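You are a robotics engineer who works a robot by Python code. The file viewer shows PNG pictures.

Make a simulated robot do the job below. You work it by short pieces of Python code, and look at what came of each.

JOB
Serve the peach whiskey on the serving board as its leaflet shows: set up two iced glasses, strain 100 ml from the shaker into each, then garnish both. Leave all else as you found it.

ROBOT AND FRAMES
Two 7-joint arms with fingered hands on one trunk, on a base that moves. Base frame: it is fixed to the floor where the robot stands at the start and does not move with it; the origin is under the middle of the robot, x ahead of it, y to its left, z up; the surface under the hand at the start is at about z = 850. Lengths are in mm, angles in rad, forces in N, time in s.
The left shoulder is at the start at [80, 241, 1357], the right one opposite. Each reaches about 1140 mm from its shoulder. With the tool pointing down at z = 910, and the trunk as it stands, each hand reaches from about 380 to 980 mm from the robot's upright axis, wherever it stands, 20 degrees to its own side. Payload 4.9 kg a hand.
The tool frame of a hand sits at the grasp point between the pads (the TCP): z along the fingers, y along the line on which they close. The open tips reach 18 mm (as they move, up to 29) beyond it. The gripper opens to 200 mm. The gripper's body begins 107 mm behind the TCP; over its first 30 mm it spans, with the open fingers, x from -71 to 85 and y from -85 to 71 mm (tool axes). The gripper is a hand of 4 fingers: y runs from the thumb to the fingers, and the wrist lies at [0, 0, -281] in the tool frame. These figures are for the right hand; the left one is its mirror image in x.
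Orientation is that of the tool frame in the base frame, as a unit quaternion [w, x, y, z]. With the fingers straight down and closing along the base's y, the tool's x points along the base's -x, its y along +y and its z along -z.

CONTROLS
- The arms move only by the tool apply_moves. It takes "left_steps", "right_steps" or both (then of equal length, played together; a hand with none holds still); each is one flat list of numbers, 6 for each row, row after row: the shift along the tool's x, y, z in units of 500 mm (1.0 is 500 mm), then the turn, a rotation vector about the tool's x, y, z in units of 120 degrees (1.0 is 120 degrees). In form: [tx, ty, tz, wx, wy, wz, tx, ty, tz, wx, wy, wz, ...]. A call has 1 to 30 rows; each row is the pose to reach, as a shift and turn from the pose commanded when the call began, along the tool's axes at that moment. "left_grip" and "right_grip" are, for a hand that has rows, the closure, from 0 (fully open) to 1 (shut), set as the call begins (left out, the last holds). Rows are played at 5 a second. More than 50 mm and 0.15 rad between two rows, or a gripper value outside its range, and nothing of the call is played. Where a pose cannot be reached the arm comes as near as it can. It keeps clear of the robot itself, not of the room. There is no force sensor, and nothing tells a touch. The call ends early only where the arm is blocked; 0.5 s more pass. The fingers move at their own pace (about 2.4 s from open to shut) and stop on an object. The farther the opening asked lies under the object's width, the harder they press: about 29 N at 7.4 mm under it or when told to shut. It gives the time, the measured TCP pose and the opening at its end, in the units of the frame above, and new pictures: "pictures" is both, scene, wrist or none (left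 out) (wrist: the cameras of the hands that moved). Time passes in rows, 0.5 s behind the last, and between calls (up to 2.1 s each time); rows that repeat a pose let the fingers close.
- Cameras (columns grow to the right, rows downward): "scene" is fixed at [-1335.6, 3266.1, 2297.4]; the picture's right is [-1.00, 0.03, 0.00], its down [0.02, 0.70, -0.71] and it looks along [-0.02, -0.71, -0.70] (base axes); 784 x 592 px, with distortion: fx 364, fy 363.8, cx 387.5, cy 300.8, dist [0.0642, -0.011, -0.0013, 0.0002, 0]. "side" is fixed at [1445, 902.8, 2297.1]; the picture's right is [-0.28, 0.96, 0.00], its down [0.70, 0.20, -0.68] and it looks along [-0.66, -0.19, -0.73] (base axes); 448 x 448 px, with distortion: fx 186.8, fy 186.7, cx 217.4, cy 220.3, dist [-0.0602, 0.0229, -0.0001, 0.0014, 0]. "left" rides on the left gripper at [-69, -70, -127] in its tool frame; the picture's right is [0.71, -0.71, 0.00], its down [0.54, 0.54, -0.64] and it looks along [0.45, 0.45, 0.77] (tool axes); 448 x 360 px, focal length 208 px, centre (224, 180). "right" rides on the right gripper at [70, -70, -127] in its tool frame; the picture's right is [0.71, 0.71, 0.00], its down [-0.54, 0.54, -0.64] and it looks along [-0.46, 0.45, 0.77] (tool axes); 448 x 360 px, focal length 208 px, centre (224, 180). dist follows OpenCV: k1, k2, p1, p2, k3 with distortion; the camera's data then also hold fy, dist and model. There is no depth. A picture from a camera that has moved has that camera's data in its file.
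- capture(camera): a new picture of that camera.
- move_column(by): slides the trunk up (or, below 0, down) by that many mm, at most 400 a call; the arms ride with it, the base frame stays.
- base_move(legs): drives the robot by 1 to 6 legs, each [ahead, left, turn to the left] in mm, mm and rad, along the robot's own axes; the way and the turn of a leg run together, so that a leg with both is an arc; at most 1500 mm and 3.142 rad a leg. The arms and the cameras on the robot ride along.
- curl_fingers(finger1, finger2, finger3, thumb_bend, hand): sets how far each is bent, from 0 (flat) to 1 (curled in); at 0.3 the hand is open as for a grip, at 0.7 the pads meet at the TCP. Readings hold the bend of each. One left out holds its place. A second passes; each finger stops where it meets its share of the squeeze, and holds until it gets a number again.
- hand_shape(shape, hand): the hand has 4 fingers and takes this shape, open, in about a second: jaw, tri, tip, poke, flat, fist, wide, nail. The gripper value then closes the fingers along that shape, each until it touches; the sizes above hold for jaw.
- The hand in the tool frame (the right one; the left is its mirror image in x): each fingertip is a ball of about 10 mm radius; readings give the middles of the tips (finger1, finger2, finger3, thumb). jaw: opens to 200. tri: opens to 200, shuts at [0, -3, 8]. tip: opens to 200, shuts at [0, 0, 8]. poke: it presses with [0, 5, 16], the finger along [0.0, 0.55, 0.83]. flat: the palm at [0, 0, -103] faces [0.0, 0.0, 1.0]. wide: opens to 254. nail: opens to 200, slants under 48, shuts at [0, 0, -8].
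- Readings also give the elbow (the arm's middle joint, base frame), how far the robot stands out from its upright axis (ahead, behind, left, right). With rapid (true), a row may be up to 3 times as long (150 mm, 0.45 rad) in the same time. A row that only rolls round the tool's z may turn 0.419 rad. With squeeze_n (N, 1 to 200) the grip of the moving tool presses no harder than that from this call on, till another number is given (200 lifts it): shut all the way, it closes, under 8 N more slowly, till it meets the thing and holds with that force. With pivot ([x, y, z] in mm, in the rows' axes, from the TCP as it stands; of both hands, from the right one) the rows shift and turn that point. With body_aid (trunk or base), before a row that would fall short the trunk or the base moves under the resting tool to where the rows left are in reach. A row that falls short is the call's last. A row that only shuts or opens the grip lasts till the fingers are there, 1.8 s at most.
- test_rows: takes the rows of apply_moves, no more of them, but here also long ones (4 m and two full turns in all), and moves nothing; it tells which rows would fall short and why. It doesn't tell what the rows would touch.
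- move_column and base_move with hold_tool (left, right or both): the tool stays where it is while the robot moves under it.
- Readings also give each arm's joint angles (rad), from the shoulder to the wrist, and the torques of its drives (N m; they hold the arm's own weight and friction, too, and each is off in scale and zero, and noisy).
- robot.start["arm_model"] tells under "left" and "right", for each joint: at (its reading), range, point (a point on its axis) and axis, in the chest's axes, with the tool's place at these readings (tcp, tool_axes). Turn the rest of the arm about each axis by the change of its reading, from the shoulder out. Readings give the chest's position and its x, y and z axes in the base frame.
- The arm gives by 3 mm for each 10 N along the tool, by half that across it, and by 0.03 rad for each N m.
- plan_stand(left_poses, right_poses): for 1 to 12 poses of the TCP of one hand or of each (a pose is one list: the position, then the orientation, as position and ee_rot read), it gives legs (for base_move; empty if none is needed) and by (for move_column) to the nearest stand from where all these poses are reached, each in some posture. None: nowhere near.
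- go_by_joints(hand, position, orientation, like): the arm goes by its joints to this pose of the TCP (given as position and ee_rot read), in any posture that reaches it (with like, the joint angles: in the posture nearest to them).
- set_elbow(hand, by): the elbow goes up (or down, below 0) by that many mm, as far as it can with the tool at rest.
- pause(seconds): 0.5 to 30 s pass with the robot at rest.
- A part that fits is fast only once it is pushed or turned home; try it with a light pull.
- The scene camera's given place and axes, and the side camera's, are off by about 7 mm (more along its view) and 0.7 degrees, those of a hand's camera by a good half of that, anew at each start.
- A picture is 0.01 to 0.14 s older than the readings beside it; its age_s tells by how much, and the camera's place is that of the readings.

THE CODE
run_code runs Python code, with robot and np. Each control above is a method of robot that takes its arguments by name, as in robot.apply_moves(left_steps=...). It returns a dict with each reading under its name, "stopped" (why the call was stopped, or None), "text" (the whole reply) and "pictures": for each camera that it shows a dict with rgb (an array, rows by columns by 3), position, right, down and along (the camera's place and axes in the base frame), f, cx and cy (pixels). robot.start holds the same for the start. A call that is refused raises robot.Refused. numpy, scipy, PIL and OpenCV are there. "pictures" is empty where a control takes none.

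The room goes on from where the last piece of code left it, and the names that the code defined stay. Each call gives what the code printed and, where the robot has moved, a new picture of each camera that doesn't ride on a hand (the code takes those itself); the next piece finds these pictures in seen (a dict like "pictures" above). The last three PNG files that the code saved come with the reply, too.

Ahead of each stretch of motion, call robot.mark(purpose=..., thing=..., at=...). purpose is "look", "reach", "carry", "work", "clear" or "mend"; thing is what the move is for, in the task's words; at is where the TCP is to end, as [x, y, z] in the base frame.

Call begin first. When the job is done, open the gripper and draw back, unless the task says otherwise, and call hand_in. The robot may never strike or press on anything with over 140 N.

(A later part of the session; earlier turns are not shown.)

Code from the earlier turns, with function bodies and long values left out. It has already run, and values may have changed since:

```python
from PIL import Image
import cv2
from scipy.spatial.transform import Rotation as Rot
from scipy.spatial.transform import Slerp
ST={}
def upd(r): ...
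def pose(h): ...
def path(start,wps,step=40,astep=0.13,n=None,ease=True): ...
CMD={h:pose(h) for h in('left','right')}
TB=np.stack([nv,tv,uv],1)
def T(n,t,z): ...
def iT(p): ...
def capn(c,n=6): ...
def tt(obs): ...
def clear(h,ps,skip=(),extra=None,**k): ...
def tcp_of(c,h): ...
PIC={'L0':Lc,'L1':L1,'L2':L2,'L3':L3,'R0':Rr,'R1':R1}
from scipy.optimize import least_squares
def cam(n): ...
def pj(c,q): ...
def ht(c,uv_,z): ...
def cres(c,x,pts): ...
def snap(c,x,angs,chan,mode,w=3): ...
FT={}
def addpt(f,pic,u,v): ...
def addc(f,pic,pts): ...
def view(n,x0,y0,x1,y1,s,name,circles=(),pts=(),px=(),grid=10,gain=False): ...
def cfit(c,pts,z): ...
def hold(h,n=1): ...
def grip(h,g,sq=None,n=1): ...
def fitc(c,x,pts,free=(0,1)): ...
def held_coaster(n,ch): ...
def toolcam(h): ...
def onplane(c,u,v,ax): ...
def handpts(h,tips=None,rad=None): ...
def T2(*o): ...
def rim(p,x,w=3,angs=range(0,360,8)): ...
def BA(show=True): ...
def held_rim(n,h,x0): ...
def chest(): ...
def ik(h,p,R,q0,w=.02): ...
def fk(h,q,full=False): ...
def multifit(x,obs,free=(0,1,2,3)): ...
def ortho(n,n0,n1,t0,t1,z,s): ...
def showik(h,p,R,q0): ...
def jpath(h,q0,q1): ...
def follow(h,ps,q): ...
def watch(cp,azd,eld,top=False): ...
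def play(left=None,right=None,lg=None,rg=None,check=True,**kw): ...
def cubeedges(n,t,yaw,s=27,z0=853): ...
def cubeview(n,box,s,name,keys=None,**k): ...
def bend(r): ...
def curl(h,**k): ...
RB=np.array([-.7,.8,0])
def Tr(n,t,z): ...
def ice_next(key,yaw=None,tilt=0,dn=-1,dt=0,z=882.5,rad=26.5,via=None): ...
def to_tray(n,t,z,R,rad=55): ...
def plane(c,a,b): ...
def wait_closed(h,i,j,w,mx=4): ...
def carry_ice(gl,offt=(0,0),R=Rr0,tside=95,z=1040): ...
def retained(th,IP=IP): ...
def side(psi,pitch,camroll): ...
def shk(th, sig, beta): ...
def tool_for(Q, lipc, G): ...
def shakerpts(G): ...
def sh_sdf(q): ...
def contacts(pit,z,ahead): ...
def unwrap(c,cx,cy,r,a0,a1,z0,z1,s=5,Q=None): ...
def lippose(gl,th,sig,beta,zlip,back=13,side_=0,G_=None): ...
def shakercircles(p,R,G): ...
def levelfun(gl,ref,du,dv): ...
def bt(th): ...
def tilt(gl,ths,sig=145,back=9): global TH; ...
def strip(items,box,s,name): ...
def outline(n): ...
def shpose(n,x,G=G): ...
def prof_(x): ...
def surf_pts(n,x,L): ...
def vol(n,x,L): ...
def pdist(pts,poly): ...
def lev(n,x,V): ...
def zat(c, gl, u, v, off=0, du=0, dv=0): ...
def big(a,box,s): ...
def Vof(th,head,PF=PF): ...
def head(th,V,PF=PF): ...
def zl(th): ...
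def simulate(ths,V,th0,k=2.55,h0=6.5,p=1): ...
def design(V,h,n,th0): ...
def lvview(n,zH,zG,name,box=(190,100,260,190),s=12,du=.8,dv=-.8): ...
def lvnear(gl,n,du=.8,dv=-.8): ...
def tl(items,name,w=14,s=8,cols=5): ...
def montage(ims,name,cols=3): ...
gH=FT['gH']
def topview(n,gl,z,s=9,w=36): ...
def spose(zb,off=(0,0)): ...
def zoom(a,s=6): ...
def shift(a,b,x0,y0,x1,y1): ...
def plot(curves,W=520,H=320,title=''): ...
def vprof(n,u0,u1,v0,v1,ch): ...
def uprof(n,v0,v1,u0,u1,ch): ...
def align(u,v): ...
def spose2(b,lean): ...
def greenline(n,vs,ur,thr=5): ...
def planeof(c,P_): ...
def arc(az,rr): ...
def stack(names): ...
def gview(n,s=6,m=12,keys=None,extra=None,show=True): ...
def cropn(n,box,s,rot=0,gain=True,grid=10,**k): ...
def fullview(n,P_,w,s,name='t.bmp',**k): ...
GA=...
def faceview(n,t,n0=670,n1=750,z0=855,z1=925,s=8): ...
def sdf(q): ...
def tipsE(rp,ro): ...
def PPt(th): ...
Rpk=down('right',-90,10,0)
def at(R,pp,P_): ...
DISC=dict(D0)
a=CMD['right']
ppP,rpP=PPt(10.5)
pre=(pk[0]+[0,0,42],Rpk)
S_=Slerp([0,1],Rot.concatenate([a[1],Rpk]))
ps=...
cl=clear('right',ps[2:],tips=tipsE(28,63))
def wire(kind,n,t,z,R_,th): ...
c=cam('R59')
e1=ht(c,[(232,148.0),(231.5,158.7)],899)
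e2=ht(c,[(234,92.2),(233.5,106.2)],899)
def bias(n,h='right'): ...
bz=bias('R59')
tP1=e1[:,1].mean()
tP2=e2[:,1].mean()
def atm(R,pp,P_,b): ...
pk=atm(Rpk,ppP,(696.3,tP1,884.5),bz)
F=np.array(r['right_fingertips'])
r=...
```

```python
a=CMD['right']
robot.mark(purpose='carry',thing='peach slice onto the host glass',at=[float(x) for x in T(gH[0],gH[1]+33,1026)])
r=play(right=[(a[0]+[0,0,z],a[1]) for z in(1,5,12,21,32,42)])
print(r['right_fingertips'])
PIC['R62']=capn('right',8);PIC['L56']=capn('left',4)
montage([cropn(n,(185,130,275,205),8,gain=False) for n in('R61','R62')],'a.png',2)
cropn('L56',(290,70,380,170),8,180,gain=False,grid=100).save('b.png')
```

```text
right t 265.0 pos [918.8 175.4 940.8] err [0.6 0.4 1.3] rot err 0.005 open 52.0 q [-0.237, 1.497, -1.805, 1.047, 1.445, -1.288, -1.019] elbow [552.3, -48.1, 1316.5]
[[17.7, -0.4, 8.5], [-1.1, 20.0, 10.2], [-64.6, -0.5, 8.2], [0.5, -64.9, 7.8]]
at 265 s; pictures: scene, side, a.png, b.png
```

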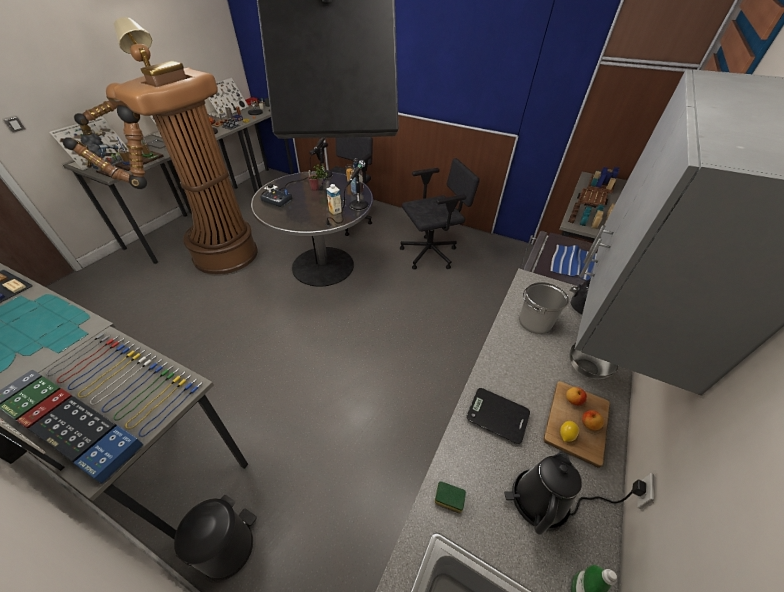

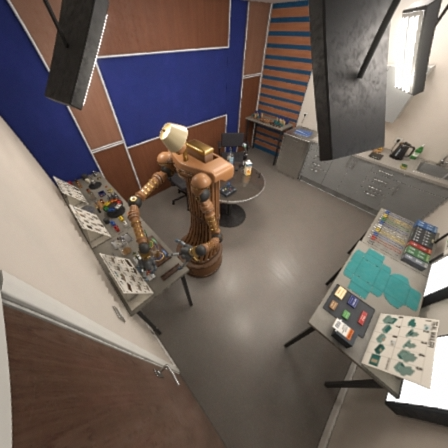

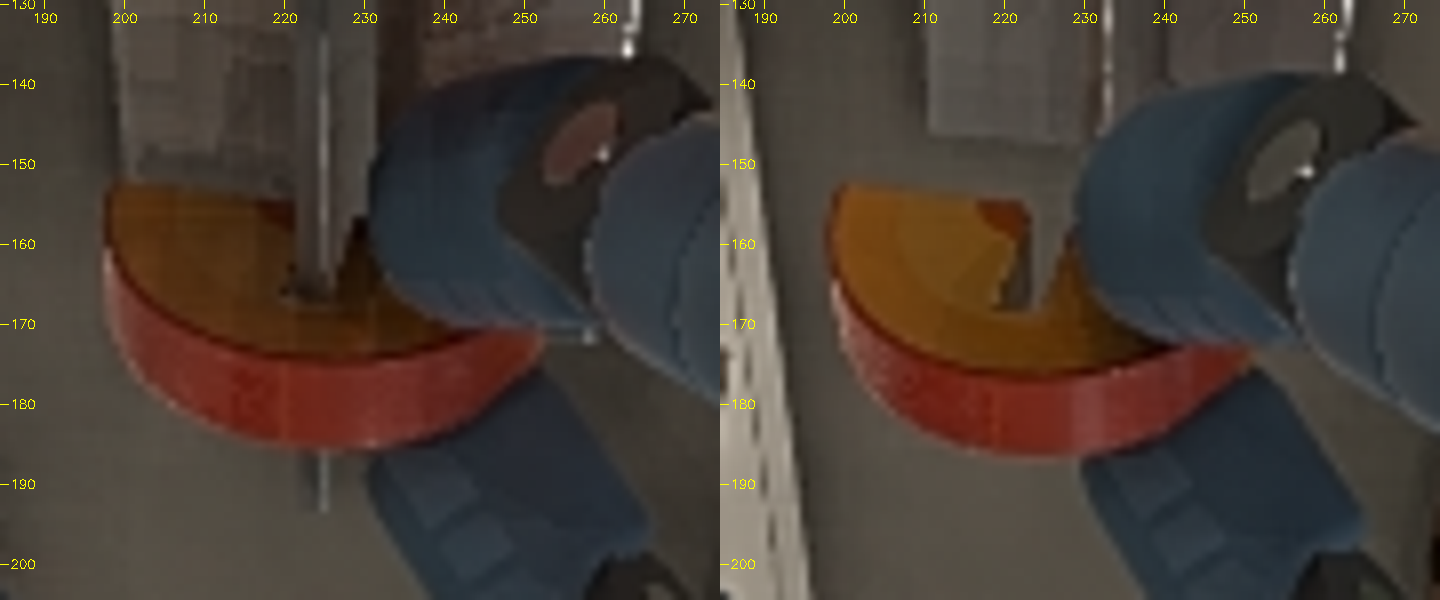

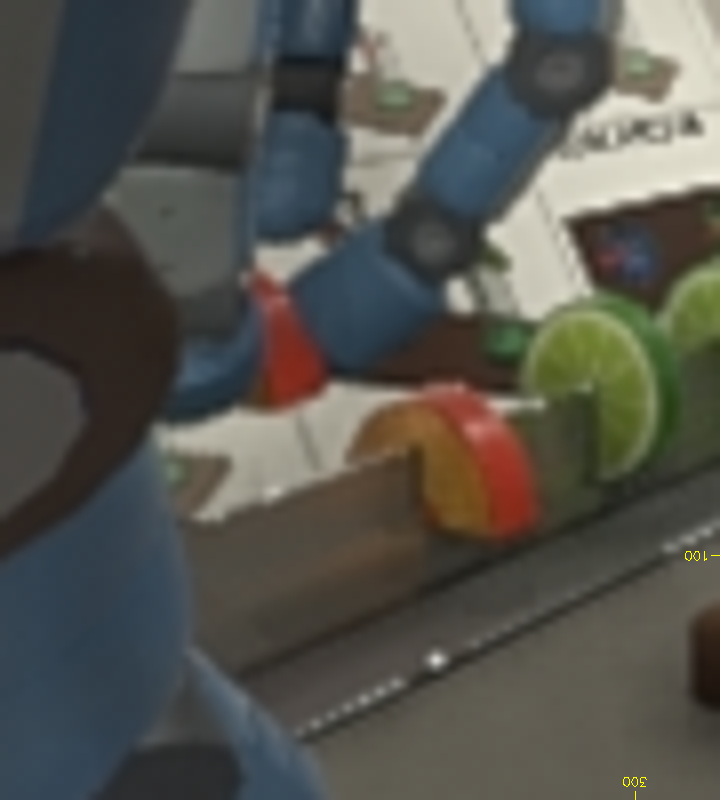

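```python
PIC['R62']=capn('right',16)
def cropg(n,box,s,gam=.6,**k):
    c=dict(cam(n));x0,y0,x1,y1=box;b=c['rgb'][y0:y1,x0:x1];lo,hi=np.percentile(b,.5),np.percentile(b,99.5)
    c['rgb']=(np.clip((c['rgb']-lo)/(hi-lo),0,1)**gam*255).astype(np.uint8)
    view(c,*box,s,'t.bmp',grid=5,**k);return Image.open('t.bmp').copy()
montage([cropg(n,(192,145,260,192),20,gam=.8) for n in('R60','R62')],'a.png',1)
```

```text
at 265 s; pictures: a.png
```

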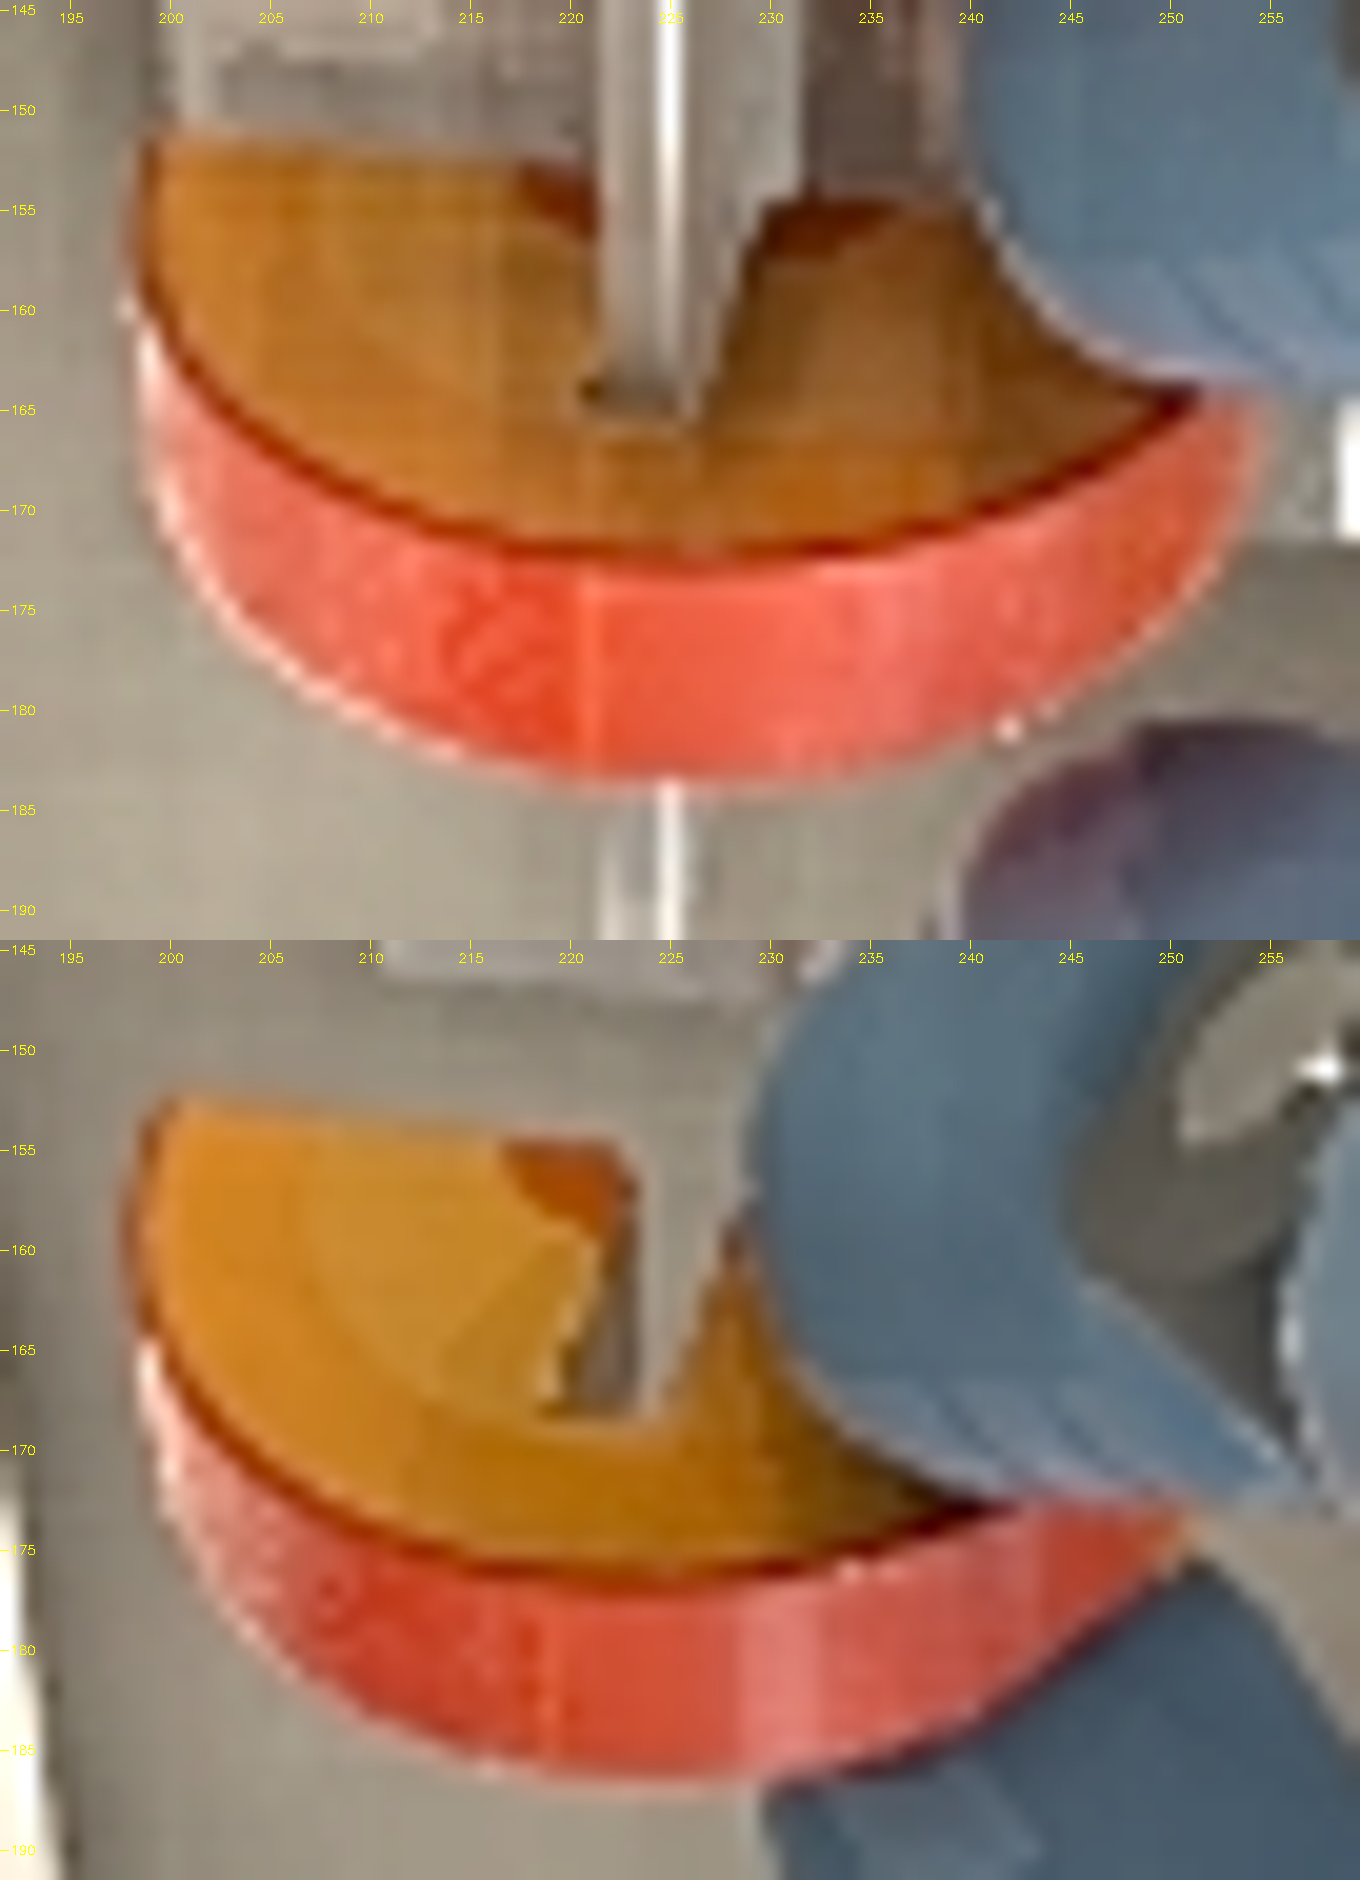

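```python
def curves(kind,sh):
    # slice frame: origin at the slot's top, x in its plane (toward the free lobe), y normal (away from the camera), z up
    a_,h_,th,w,d=sh;C={}
    if kind=='P':
        a=np.linspace(0,np.pi,181);x=a_*np.cos(a);z=-d+h_*np.sin(a)
    else:
        a=np.linspace(0,2*np.pi,361);x=a_*np.cos(a);z=h_+a_*np.sin(a)
    C['near']=np.c_[x,x*0-th/2,z];C['far']=np.c_[x,x*0+th/2,z]
    s=np.linspace(0,1,60);xs=-a_+2*a_*s
    C['base']=np.c_[xs,s*0-th/2,s*0-d];C['sf']=np.c_[s*0+w,s*0-th/2,-d*s];C['sp']=np.c_[s*0-w,s*0-th/2,-d*s];C['st']=np.c_[w*(2*s-1),s*0-th/2,s*0]
    C['cf']=np.array([[a_,-th/2,-d]]);C['tf']=np.array([[w,-th/2,0]]);C['tp']=np.array([[-w,-th/2,0]]);C['bf']=np.array([[w,-th/2,-d]]);C['bp']=np.array([[-w,-th/2,-d]])
    return C
def segd(uv_,q):
    if len(uv_)==1:return list(uv_[0]-q)
    A_,B_=uv_[:-1],uv_[1:];d=B_-A_;s=np.clip(((q-A_)*d).sum(1)/((d*d).sum(1)+1e-12),0,1);e=q-(A_+s[:,None]*d);i=np.argmin((e*e).sum(1))
    return [np.sign(d[i,0]*e[i,1]-d[i,1]*e[i,0])*np.linalg.norm(e[i])]
def resid(c,obs,C,o,Q):
    r_=[]
    for k,pts in obs.items():
        uv_=pj(c,iT(o+Q.apply(C[k])))
        for q in pts:r_+=segd(uv_,np.array(q))
    return np.array(r_)
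QT=Rot.from_matrix(TB)   # table frame axes in the base frame
o60=dict(cf=[(198.65,151.25)],base=[(217.5,152.6),(231.5,154.35),(239,155)],tf=[(220.4,165.25)],tp=[(226.5,165.5)],bp=[(229.75,154.5)],near=[(198,157),(202.25,165.2),(211.5,170.8),(226.5,172.85),(241.5,170.5),(251,165)],far=[(199,170.5),(206.5,179),(225,183.85),(241.5,181.4),(252.5,173)])
c=cam('R60')
def f(x): return np.r_[resid(c,o60,curves('P',x[:5]),T(*x[5:8]),QT*Rot.from_rotvec(x[8:11])),(x[7]-887.5)/1.,x[8]/.01,x[9]/.03,x[10]/.05]
s=least_squares(f,[25,28,11,2.6,17,710,612,887.5,0,0,0]);print(np.round(s.x,2),np.round(np.degrees(s.x[8:]),1),np.round(s.fun,1));shP=s.x[:5].copy()
p,R=tcp_of(PIC['R60'],'right');o_t=R.inv().apply(T(*s.x[5:8])-p);Q_t=R.inv()*QT*Rot.from_rotvec(s.x[8:11]);print(o_t)
def inhand(n,kind,sh,obs,o0,Q0,pp,sig=1.):
    c=cam(n);p,R=tcp_of(PIC[n],'right');C=curves(kind,sh);pl=Q0.inv().apply(pp-o0)
    def f(x):
        o=o0+x[:3];Q=Q0*Rot.from_rotvec(x[3:]);return np.r_[resid(c,obs,C,p+R.apply(o),R*Q)/.3,(o+Q.apply(pl)-pp)/sig,x[3:]/.2]
    s=least_squares(f,np.zeros(6));print('shift',np.round(s.x[:3],1),'tilt,roll,yaw',np.round(np.degrees(s.x[3:]),1),'res',np.round(s.fun[:-6]*.3,1))
    return o0+s.x[:3],Q0*Rot.from_rotvec(s.x[3:])
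o62=dict(cf=[(199.75,152.25)],base=[(211.5,153.75)],bf=[(222.6,154.6)],tf=[(218.4,168.25)],tp=[(224.9,168.5)],sp=[(227.9,159)],near=[(197.6,159.5),(202.5,170),(211.5,175.5),(224.5,177.1),(239.5,173.75)],far=[(199.5,171.5),(206.5,181.75),(224.5,186.75),(241.5,183.4),(251,175.75)])
oH,QH=inhand('R62','P',shP,o62,o_t,Q_t,np.array([9.4,9.4,9]),1.2)
def slicepts(n,kind,sh,o,Q,step=6):
    p,R=tcp_of(PIC[n],'right');C=curves(kind,sh);W_=np.vstack([C[k][::step] for k in(('near','far','base','sf','sp','st') if kind=='P' else ('near','far','sf','sp','st'))]);return iT(p+R.apply(o+Q.apply(W_)))
cropg('R62',(192,145,260,192),16,px=pj(cam('R62'),slicepts('R62','P',shP,oH,QH))).save('a.png')
```

```text
[ 25.7  27.9  11.5   2.6  17.8 709.4 612.5 887.5   0.   -0.   -0. ] [ 0.  -0.2 -0. ] [ 0.2 -0.   0.4 -0.   0.  -0.1 -0.2 -0.1  0.2 -0.  -0.3 -0.3 -0.1  0.2
 -0.1 -0.  -0.1  0.3  0.1 -0.2  0.1 -0.  -0.   0.  -0.1 -0. ]
[-1.7  0.3  8.7]
shift [-2.7  1.2  0.2] tilt,roll,yaw [-6.8  3.9  3. ] res [-0.6  0.2 -0.1  1.   0.2  0.2 -0.2 -0.3  0.2 -0.  -0.2 -0.1  0.2  0.
 -0.1  0.2  0.1 -0.1  0.4  0.1]
at 265 s; pictures: a.png
```

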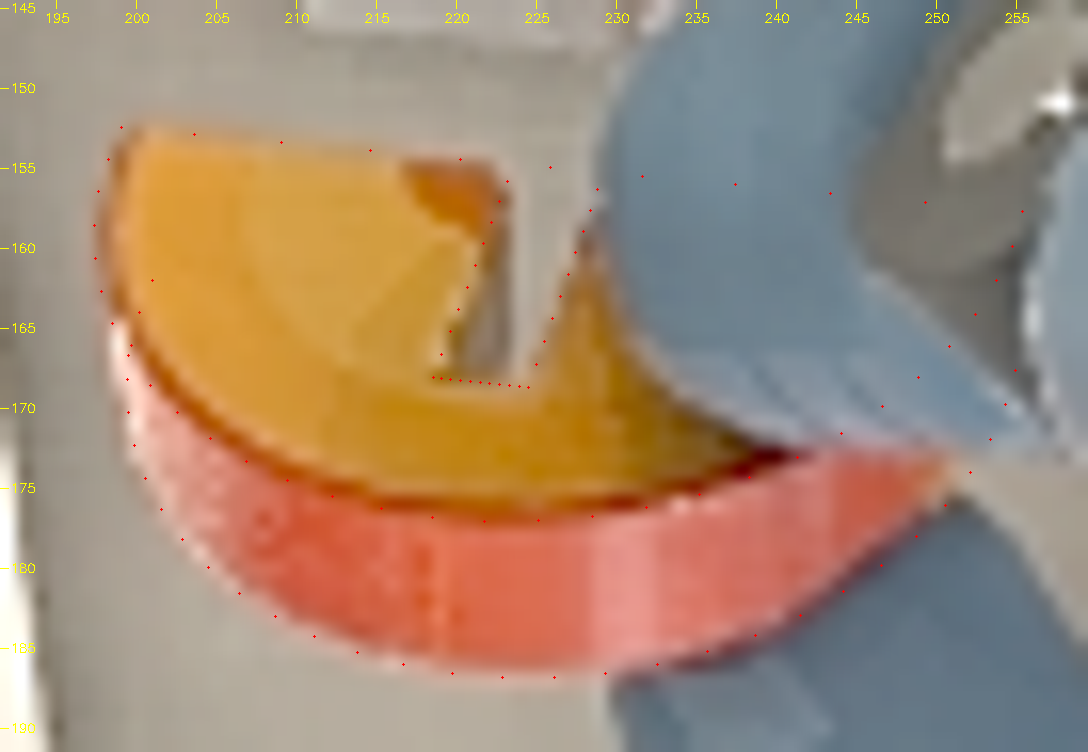

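```python
def goal(gl,azd,dz,o,Q,b=None,dr=0,ds=0,g=None):
    # azd: direction of the rim point from the glass's middle (table frame); the free lobe points inward
    g=FT[gl] if g is None else g;a=np.radians(azd);e=np.array([np.cos(a),np.sin(a),0]);s=np.array([-e[1],e[0],0])
    Qw=QT*Rot.from_rotvec([0,0,a+np.pi]);R=Qw*Q.inv();P_=np.r_[g[:2],g[2]+dz]+e*(27.95+dr)+s*ds
    return (T(*P_)-R.apply(o)+(T(-RB[0],-RB[1],0) if b is None else b),R)
def slicespheres(kind,sh,o,Q):
    C=curves(kind,sh);W_=C['near'][::20]*[1,0,1]
    if kind=='P':W_=np.vstack([W_,C['base'][::10]*[1,0,1]])
    W_=W_*.85;return np.c_[o+Q.apply(W_),np.full(len(W_),sh[2]/2)]
def handgap(ps,**k):
    HL=handpts('left');pl,Rl=pose('left');L_=pl+Rl.apply(HL[:,:3]);H=handpts('right',**k)
    return min((np.linalg.norm((p+R.apply(H[:,:3]))[:,None]-L_[None],axis=2)-H[:,3,None]-HL[None,:,3]).min() for p,R in ps)
DISC.pop('P1');DISC['P2']=((709.6,562,874),1,25.7,11.5)
a=CMD['right'];hv=goal('gH',90,17.8+6,oH,QH);S_=Slerp([0,1],Rot.concatenate([a[1],hv[1]]));print(iT(hv[0]),iT(hv[1].apply([0,0,1])))
ps=path(a,[(T(700,607,990),S_(.1)),(T(655,590,1055),S_(.5)),(hv[0]+T(18,16,24),S_(.93)),(hv[0]+[0,0,12],hv[1]),hv],step=30)
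EX=slicespheres('P',shP,oH,QH)
for p_ in ps:print(np.round(iT(p_[0])),clear('right',[p_],extra=EX))
print(handgap(ps));assert handgap(ps)>25 and min(v[0] for v in clear('right',ps[:-2],extra=EX).values())>8
r=play(right=ps)
print(r['right_fingertips'])
PIC['R63']=capn('right',14);PIC['L57']=capn('left',10)
cropg('R63',(170,105,290,205),11,gam=.8,px=pj(cam('R63'),slicepts('R63','P',shP,oH,QH)),circles=[gH]).save('a.png')
p,R=tcp_of(PIC['R63'],'right');cropn('L57',(205,160,285,230),12,180,gain=False,grid=100,px=pj(cam('L57'),slicepts('R63','P',shP,oH,QH)),circles=[gH]).save('b.png')
```

```text
[ 560.9  525.9 1048.6] [ 0.1 -0.2 -1. ]
[706. 610. 959.] {'leaflet': (44, 0), 'plate': (42, 0), 'P2': (48, 0)}
[701. 607. 986.] {'leaflet': (58, 0)}
[ 695.  605. 1004.] {}
[ 687.  603. 1020.] {}
[ 679.  600. 1034.] {}
[ 669.  597. 1044.] {}
[ 659.  592. 1052.] {}
[ 649.  587. 1058.] {'glassH': (57, 0)}
[ 638.  580. 1062.] {'glassH': (46, 0), 'strawH': (55, 0)}
[ 626.  572. 1066.] {'glassH': (41, 0), 'strawH': (34, 0)}
[ 612.  564. 1070.] {'glassH': (42, 0), 'strawH': (12, 0)}
[ 597.  554. 1072.] {'glassH': (35, 0), 'strawH': (-7, 0)}
[ 580.  543. 1073.] {'glassH': (27, 0), 'strawH': (-7, 0)}
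[ 561.  526. 1061.] {'glassH': (16, 0), 'strawH': (12, 0)}
[ 561.  526. 1049.] {'glassH': (3, 0), 'strawH': (12, 0)}
58.28379989522465
Traceback (most recent call last):
  File "code142", line 18, in <module>
    print(handgap(ps));assert handgap(ps)>25 and min(v[0] for v in clear('right',ps[:-2],extra=EX).values())>8
                              ^^^^^^^^^^^^^^^^^^^^^^^^^^^^^^^^^^^^^^^^^^^^^^^^^^^^^^^^^^^^^^^^^^^^^^^^^^^^^^^^
AssertionError
at 265 s; pictures: none, as the robot has not moved
```

```python
ps=path(a,[(T(700,607,990),S_(.12)),(T(655,592,1070),S_(.6)),(hv[0]+T(26,38,62),S_(.97)),(hv[0]+T(2,10,38),hv[1]),(hv[0]+[0,0,14],hv[1]),hv],step=32)
for p_ in ps:print(np.round(iT(p_[0])),clear('right',[p_],extra=EX))
print(handgap(ps));assert handgap(ps)>25 and min(v[0] for v in clear('right',ps[:-2],extra=EX).values())>8
r=play(right=ps)
print(r['right_fingertips'])
PIC['R63']=capn('right',14);PIC['L57']=capn('left',10)
cropg('R63',(170,105,290,205),11,gam=.8,px=pj(cam('R63'),slicepts('R63','P',shP,oH,QH)),circles=[gH]).save('a.png')
p,R=tcp_of(PIC['R63'],'right');cropn('L57',(205,160,285,230),12,180,gain=False,grid=100,px=pj(cam('L57'),slicepts('R63','P',shP,oH,QH)),circles=[gH]).save('b.png')
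```

```text
[705. 609. 961.] {'leaflet': (44, 0), 'plate': (44, 0), 'P2': (50, 0)}
[700. 607. 990.] {'leaflet': (59, 0)}
[ 694.  605. 1008.] {}
[ 688.  603. 1024.] {}
[ 681.  601. 1037.] {}
[ 674.  598. 1048.] {}
[ 665.  596. 1059.] {}
[ 656.  592. 1069.] {}
[ 645.  589. 1080.] {}
[ 632.  584. 1092.] {'strawH': (47, 0)}
[ 617.  578. 1102.] {'strawH': (36, 0)}
[ 600.  571. 1109.] {'strawH': (26, 0)}
[ 583.  561. 1110.] {'strawH': (22, 0)}
[ 564.  539. 1091.] {'glassH': (45, 0), 'strawH': (16, 0)}
[ 561.  526. 1063.] {'glassH': (17, 0), 'strawH': (12, 0)}
[ 561.  526. 1049.] {'glassH': (3, 0), 'strawH': (12, 0)}
62.28458938942214
right t 268.6 pos [ 749.4  178.4 1048.2] err [ 0.7  3.4 -0.4] rot err 0.006 open 52.0 q [-0.12, 1.662, -1.752, 1.539, 1.585, -1.644, 0.929] elbow [539.0, -96.6, 1390.1]
[[17.7, -0.4, 8.5], [-1.1, 20.0, 10.2], [-64.6, -0.5, 8.2], [0.5, -64.9, 7.8]]
at 269 s; pictures: scene, side, a.png, b.png
```

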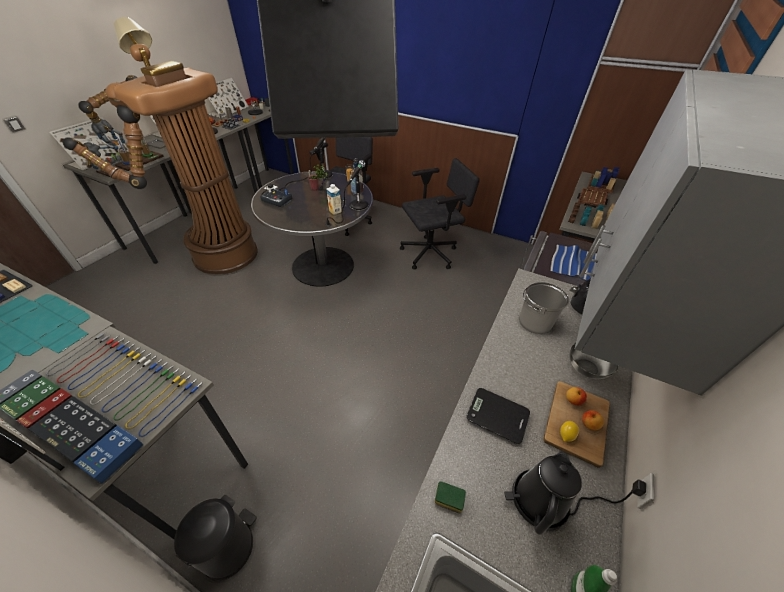

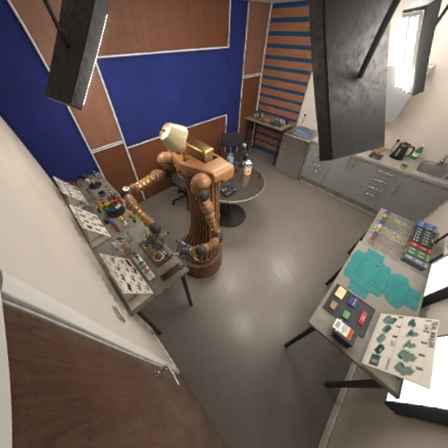

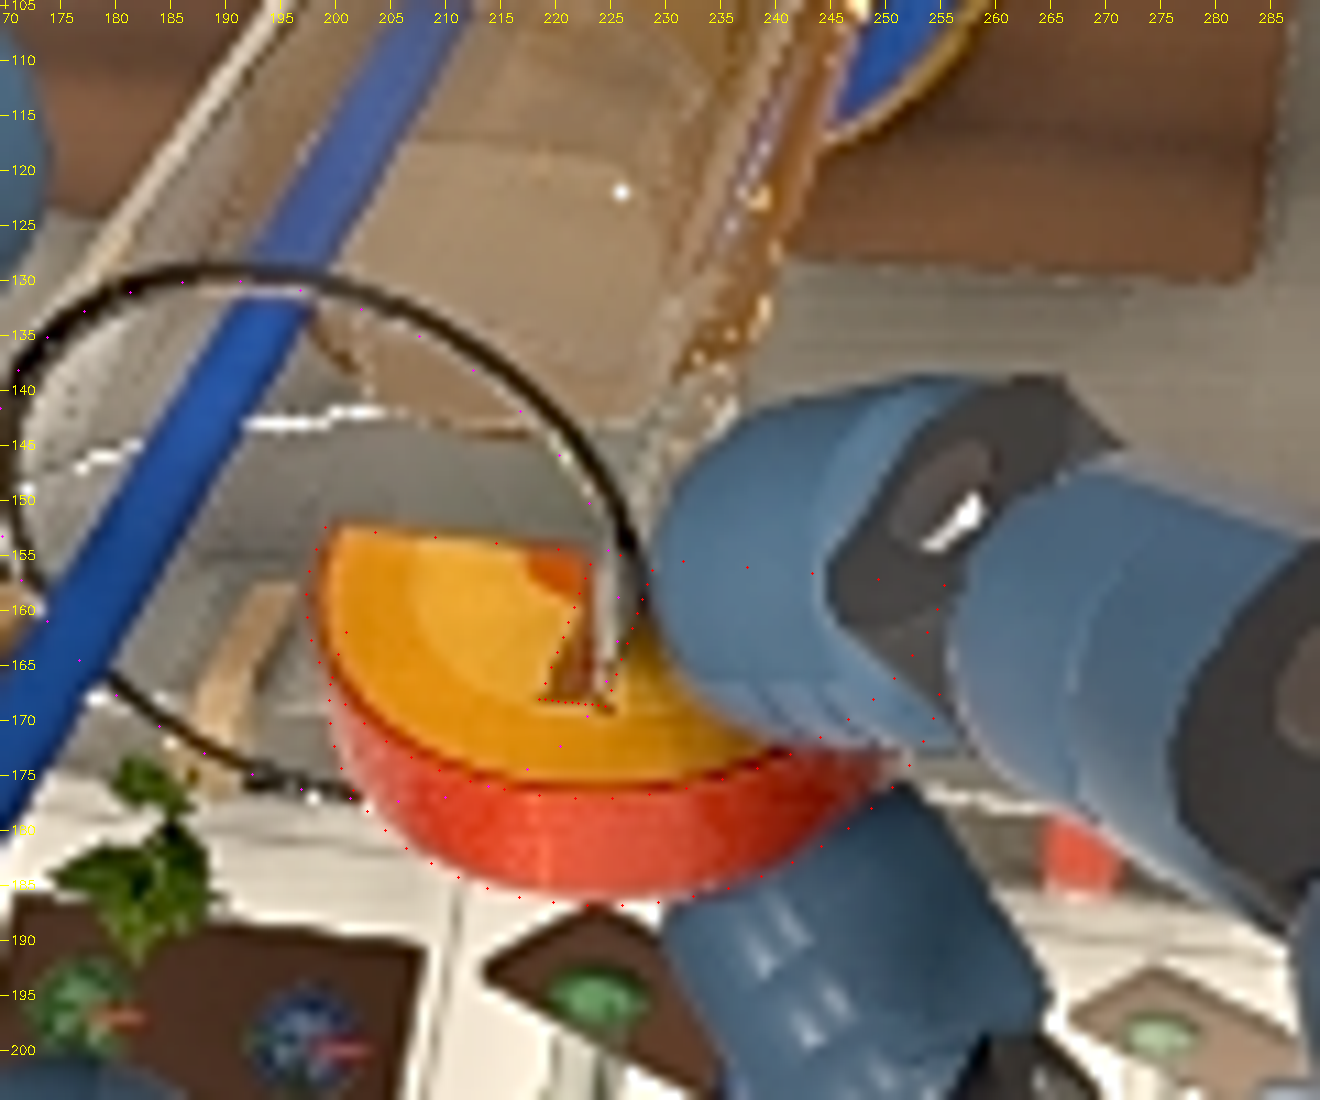

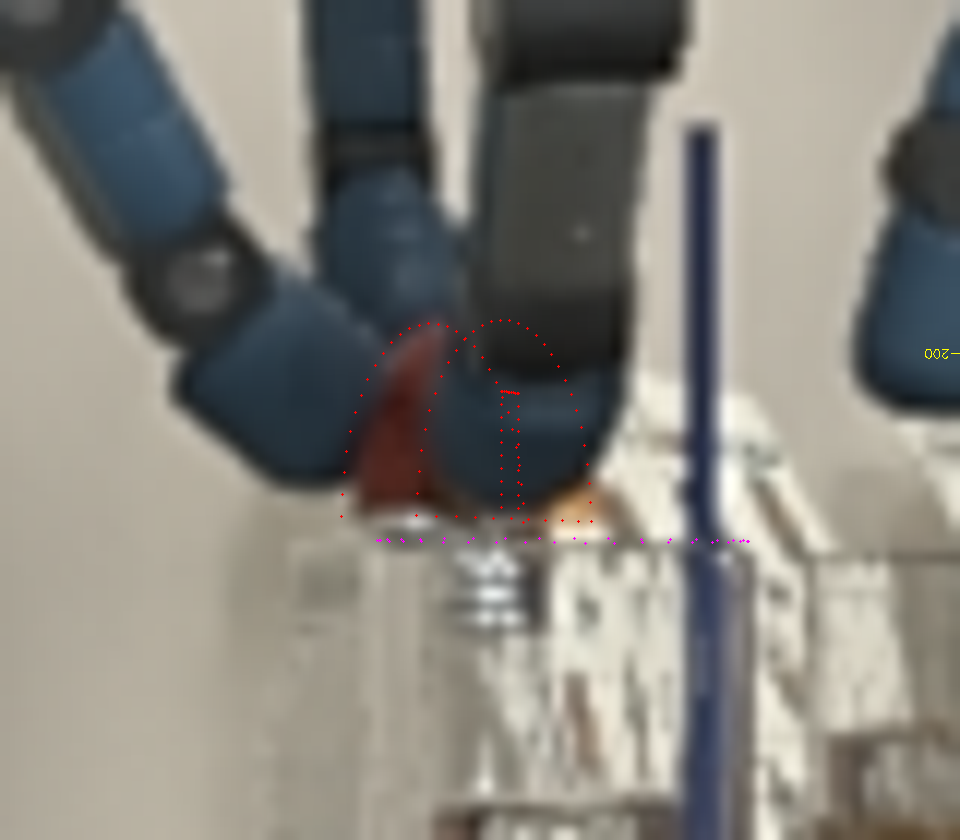

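```python
def rimfit(n,g0,angs,w=3.5,free=(0,1),z=None):
    c=cam(n);x=np.array(g0,float)
    if z is not None:x[2]=z
    for ww in(w,1.8):
        pts=snap(c,x,angs,[-1,-1,-1],'ridge',ww);x=fitc(c,x,pts,free)
    e=cres(c,x,pts);pts=pts[np.abs(e)<.6];x=fitc(c,x,pts,free);return x,pts,np.std(cres(c,x,pts))
def slotrel(n,kind,sh,o,Q,g,azd):
    p,R=tcp_of(PIC[n],'right');a=np.radians(azd);e=np.array([np.cos(a),np.sin(a),0]);s=np.array([-e[1],e[0],0]);out=[]
    for z in(-sh[4],0):
        X=iT(p+R.apply(o+Q.apply([0,0,z])))-np.array(g[:3]);out.append([X@e-27.95,X@s,X[2]])
    Qw=QT.inv()*R*Q;dq=(Rot.from_rotvec([0,0,a+np.pi]).inv()*Qw).as_rotvec()
    return np.round(out,2),np.round(np.degrees(dq),1)
angs=list(range(96,172,5))+list(range(195,285,5))+list(range(315,350,5))
for free in((0,1),(0,1,2),(0,1,3)):
    g_,pts,sd=rimfit('R63',gH,angs,free=free);print(g_,len(pts),round(sd,2),slotrel('R63','P',shP,oH,QH,g_,90))
g_,pts,sd=rimfit('R63',gH,angs)
cropg('R63',(165,120,245,190),15,gam=.8,px=pts,circles=[g_]).save('a.png')
```

```text
[ 564.1  496.1 1017.3   28.3] 40 0.19 (array([[ 0.5,  0.1,  2.8],
       [ 0.5,  0.1, 20.6]]), array([-0.1, -0.1, -0.1]))
[ 563.4  496.7 1018.4   28.3] 40 0.17 (array([[-0.1, -0.6,  1.6],
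       [-0.1, -0.6, 19.4]]), array([-0.1, -0.1, -0.1]))
[ 564.4  496.1 1017.3   28.5] 40 0.17 (array([[ 0.4,  0.4,  2.8],
       [ 0.5,  0.4, 20.6]]), array([-0.1, -0.1, -0.1]))
at 269 s; pictures: a.png
```

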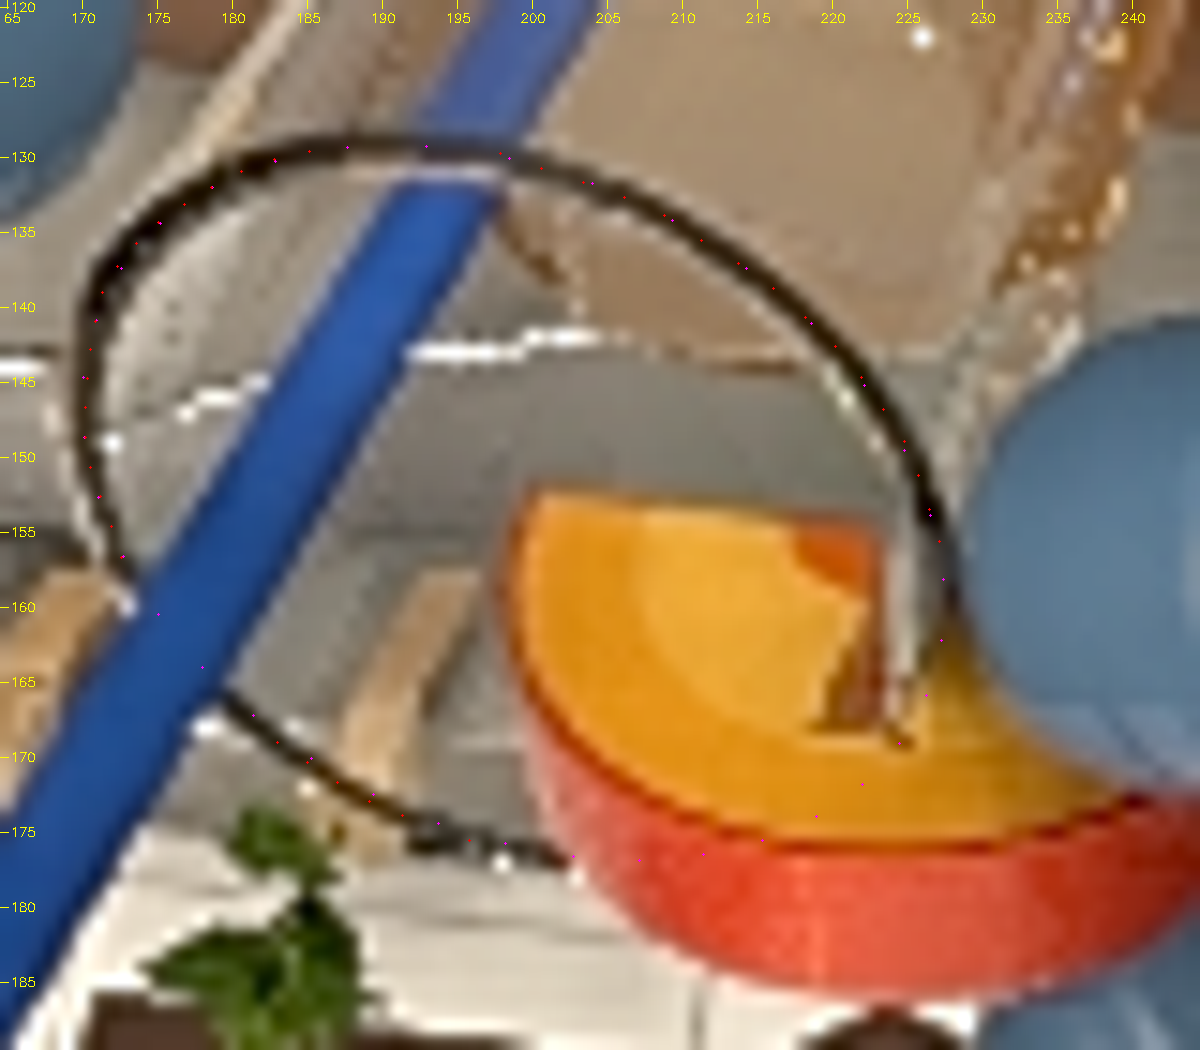

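```python
def colshift(n0,n1,box,ch=(1,0,-1)):
    def pre(n):
        I=PIC[n]['rgb'].astype(np.float32);return np.clip((I@np.array(ch,np.float32))/(I.sum(2)+30),0,None).astype(np.float32)
    a_,b_=pre(n0),pre(n1);x0,y0,x1,y1=box;M=np.eye(2,3,dtype=np.float32);M[0,2]=x0;M[1,2]=y0
    _,M=cv2.findTransformECC(a_[y0:y1,x0:x1].copy(),b_,M,cv2.MOTION_TRANSLATION,(3,100,1e-6),None,1);return np.round([M[0,2]-x0,M[1,2]-y0],2)
a=CMD['right'];e_=T(0,-.2,0)
robot.mark(purpose='carry',thing='peach slice onto the host glass',at=[float(x) for x in a[0]+[0,0,-21]])
r=play(right=[(a[0]+e_+[0,0,-z],a[1]) for z in(2,4.5,7)])
PIC['R64']=capn('right',8)
sh_=colshift('R63','R64',(194,149,222,186));print('slice shift',sh_)
g2,pts,sd=rimfit('R64',g_,angs);print(g2,sd,slotrel('R64','P',shP,oH,QH,g2,90))
cropg('R64',(165,120,245,190),12,gam=.8,px=pj(cam('R64'),slicepts('R64','P',shP,oH,QH)),circles=[g2]).save('a.png')
if np.abs(sh_).max()<.7:
    rr=slotrel('R64','P',shP,oH,QH,g2,90)[0];dz=rr[1,2]+0.5;b_=CMD['right'];e2=T(0,-np.clip(rr[0,0],-.7,.7),0)
    r=play(right=[(b_[0]+e2*min(1,k/2)+[0,0,-dz*s],a[1]) for k,s in enumerate((.2,.45,.7,.88,1),1)])
    PIC['R65']=capn('right',8);PIC['L58']=capn('left',8);print('slice shift',colshift('R63','R65',(194,149,222,186)),r['right_fingertips'])
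    g3,pts,sd=rimfit('R65',g2,angs);print(g3,sd,slotrel('R65','P',shP,oH,QH,g3,90))
    cropg('R65',(160,120,250,195),12,gam=.8,px=pj(cam('R65'),slicepts('R65','P',shP,oH,QH)),circles=[g3]).save('b.png')
    cropn('L58',(205,150,285,220),10,180,gain=False,grid=100,circles=[gH]).save('c.png')
```

```text
right t 269.5 pos [ 748.5  175.7 1042.1] err [-0.1  0.8  0.5] rot err 0.003 open 52.0 q [-0.119, 1.667, -1.768, 1.543, 1.592, -1.627, 0.929] elbow [538.1, -99.3, 1388.4]
slice shift [0.1 0.1]
[ 566.2  495.2 1017.3   28.3] 0.2287976507629647 (array([[-1.1,  0.4, -2.3],
       [-1.1,  0.3, 15.4]]), array([-0.1, -0.2, -0. ]))
right t 271.1 pos [ 749.6  177.  1026.5] err [0.7 1.5 0.8] rot err 0.003 open 52.0 q [-0.12, 1.646, -1.778, 1.538, 1.571, -1.616, 0.93] elbow [543.2, -96.0, 1380.8]
slice shift [-0.4  0. ] [[17.7, -0.4, 8.5], [-1.1, 20.0, 10.2], [-64.6, -0.5, 8.2], [0.5, -64.9, 7.8]]
[ 567.1  494.1 1017.3   28.3] 0.1965757302797922 (array([[ -0.2,   0.7, -16.9],
       [ -0.1,   0.6,   0.9]]), array([-0.2, -0.1, -0.1]))
at 271 s; pictures: scene, side, a.png, b.png, c.png
```

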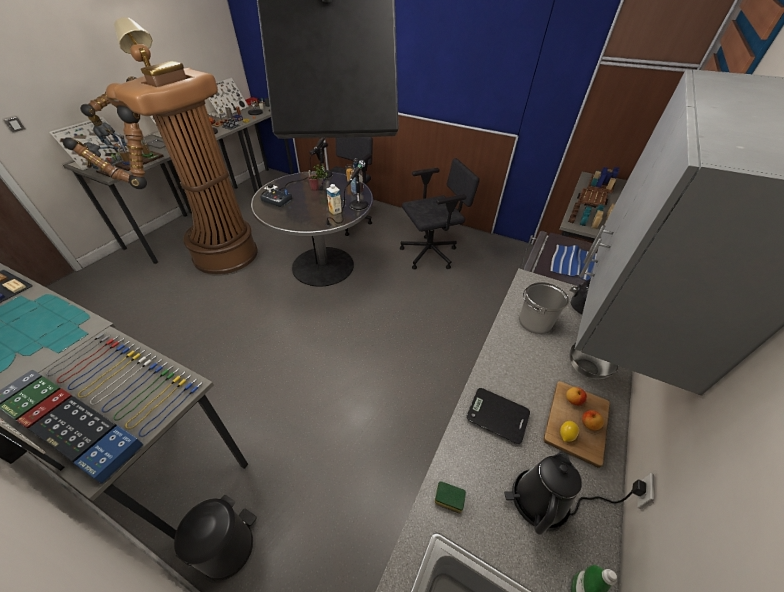

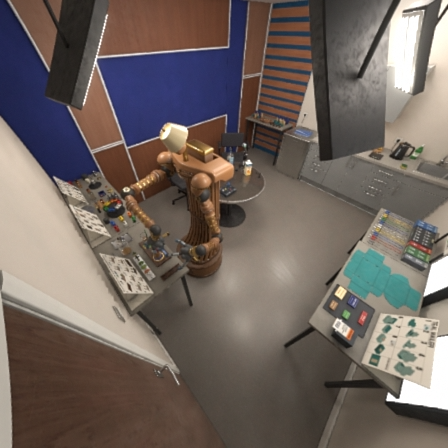

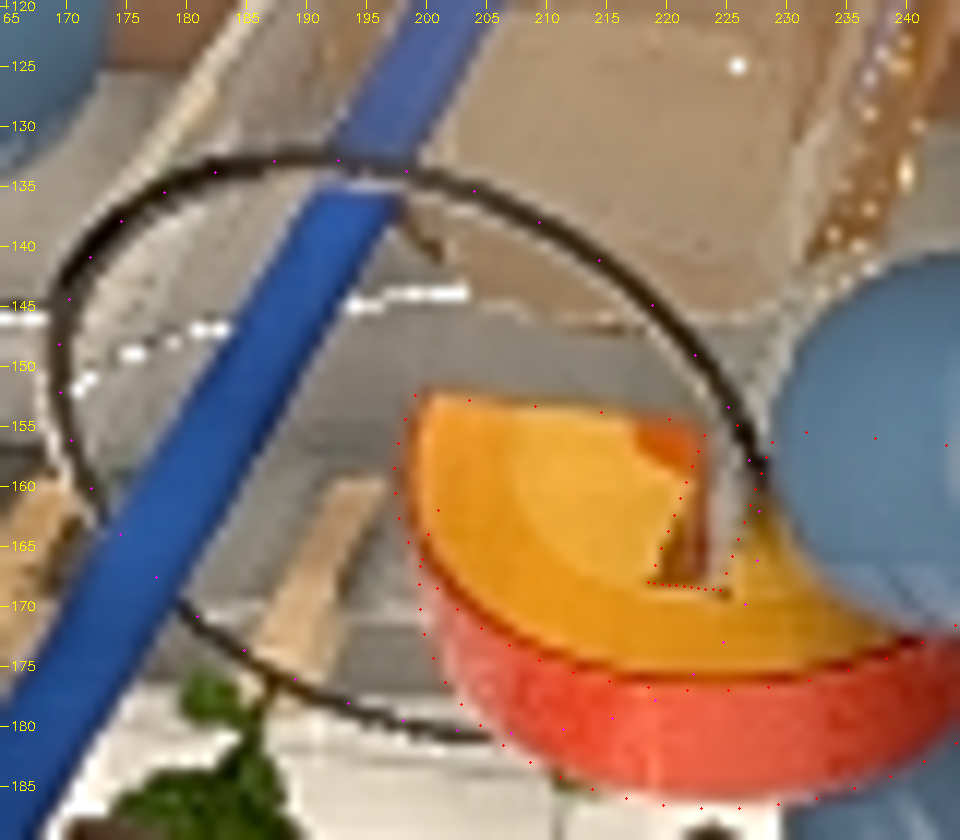

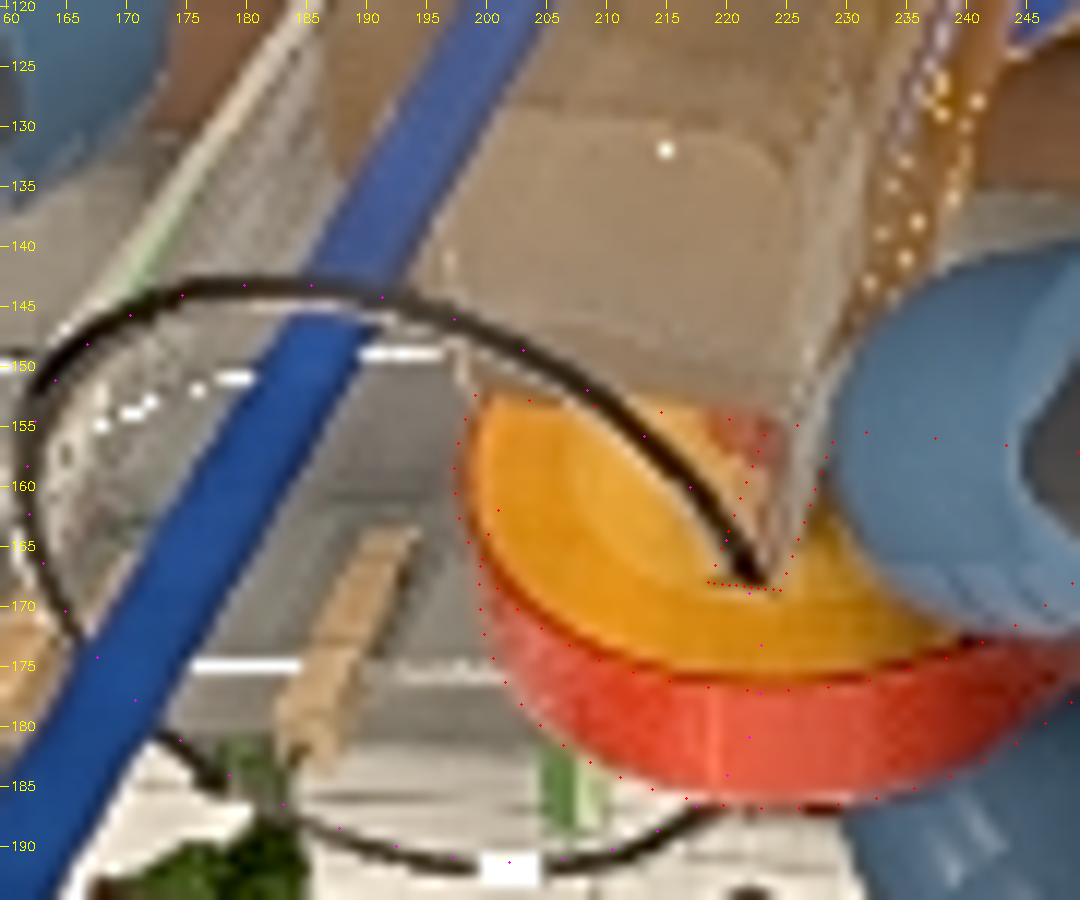

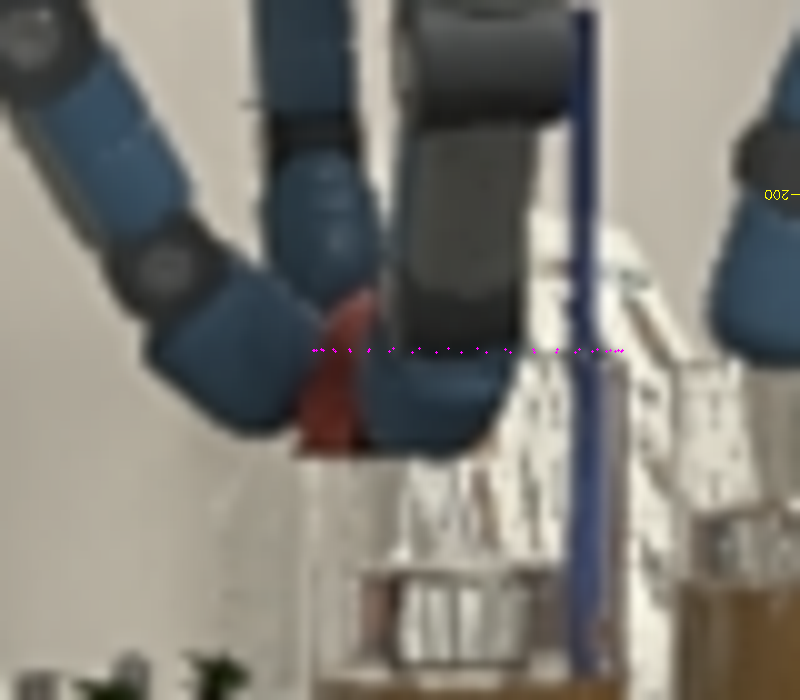

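```python
a=CMD['right']
r=play(right=[(a[0]+[0,0,-1.3],a[1])])
robot.mark(purpose='clear',thing='peach slice',at=[float(x) for x in a[0]+[0,0,60]])
r=curl('right',finger1=bend(28),finger2=bend(28))
PIC['R66']=capn('right',8);PIC['L59']=capn('left',8)
print(ST['right_fingertips'])
cropg('R66',(160,120,270,205),11,gam=.8,px=pj(cam('R66'),slicepts('R66','P',shP,oH,QH))).save('a.png')
cropn('L59',(205,150,285,220),10,180,gain=False,grid=100,circles=[gH]).save('b.png')
```

```text
right t 271.6 pos [ 750.   175.5 1024.7] err [1.1 0.  0.3] rot err 0.004 open 52.0 q [-0.122, 1.642, -1.78, 1.536, 1.567, -1.614, 0.929] elbow [544.1, -97.1, 1381.4]
272.9 None [0.64, 0.63, 0.48, 0.48] [[23.9, -0.2, 9.4], [0.0, 26.3, 10.1], [-64.6, -0.5, 8.2], [0.5, -64.9, 7.8]]
[[23.9, -0.2, 9.4], [0.0, 26.3, 10.1], [-64.6, -0.5, 8.2], [0.5, -64.9, 7.8]]
at 273 s; pictures: scene, side, a.png, b.png
```

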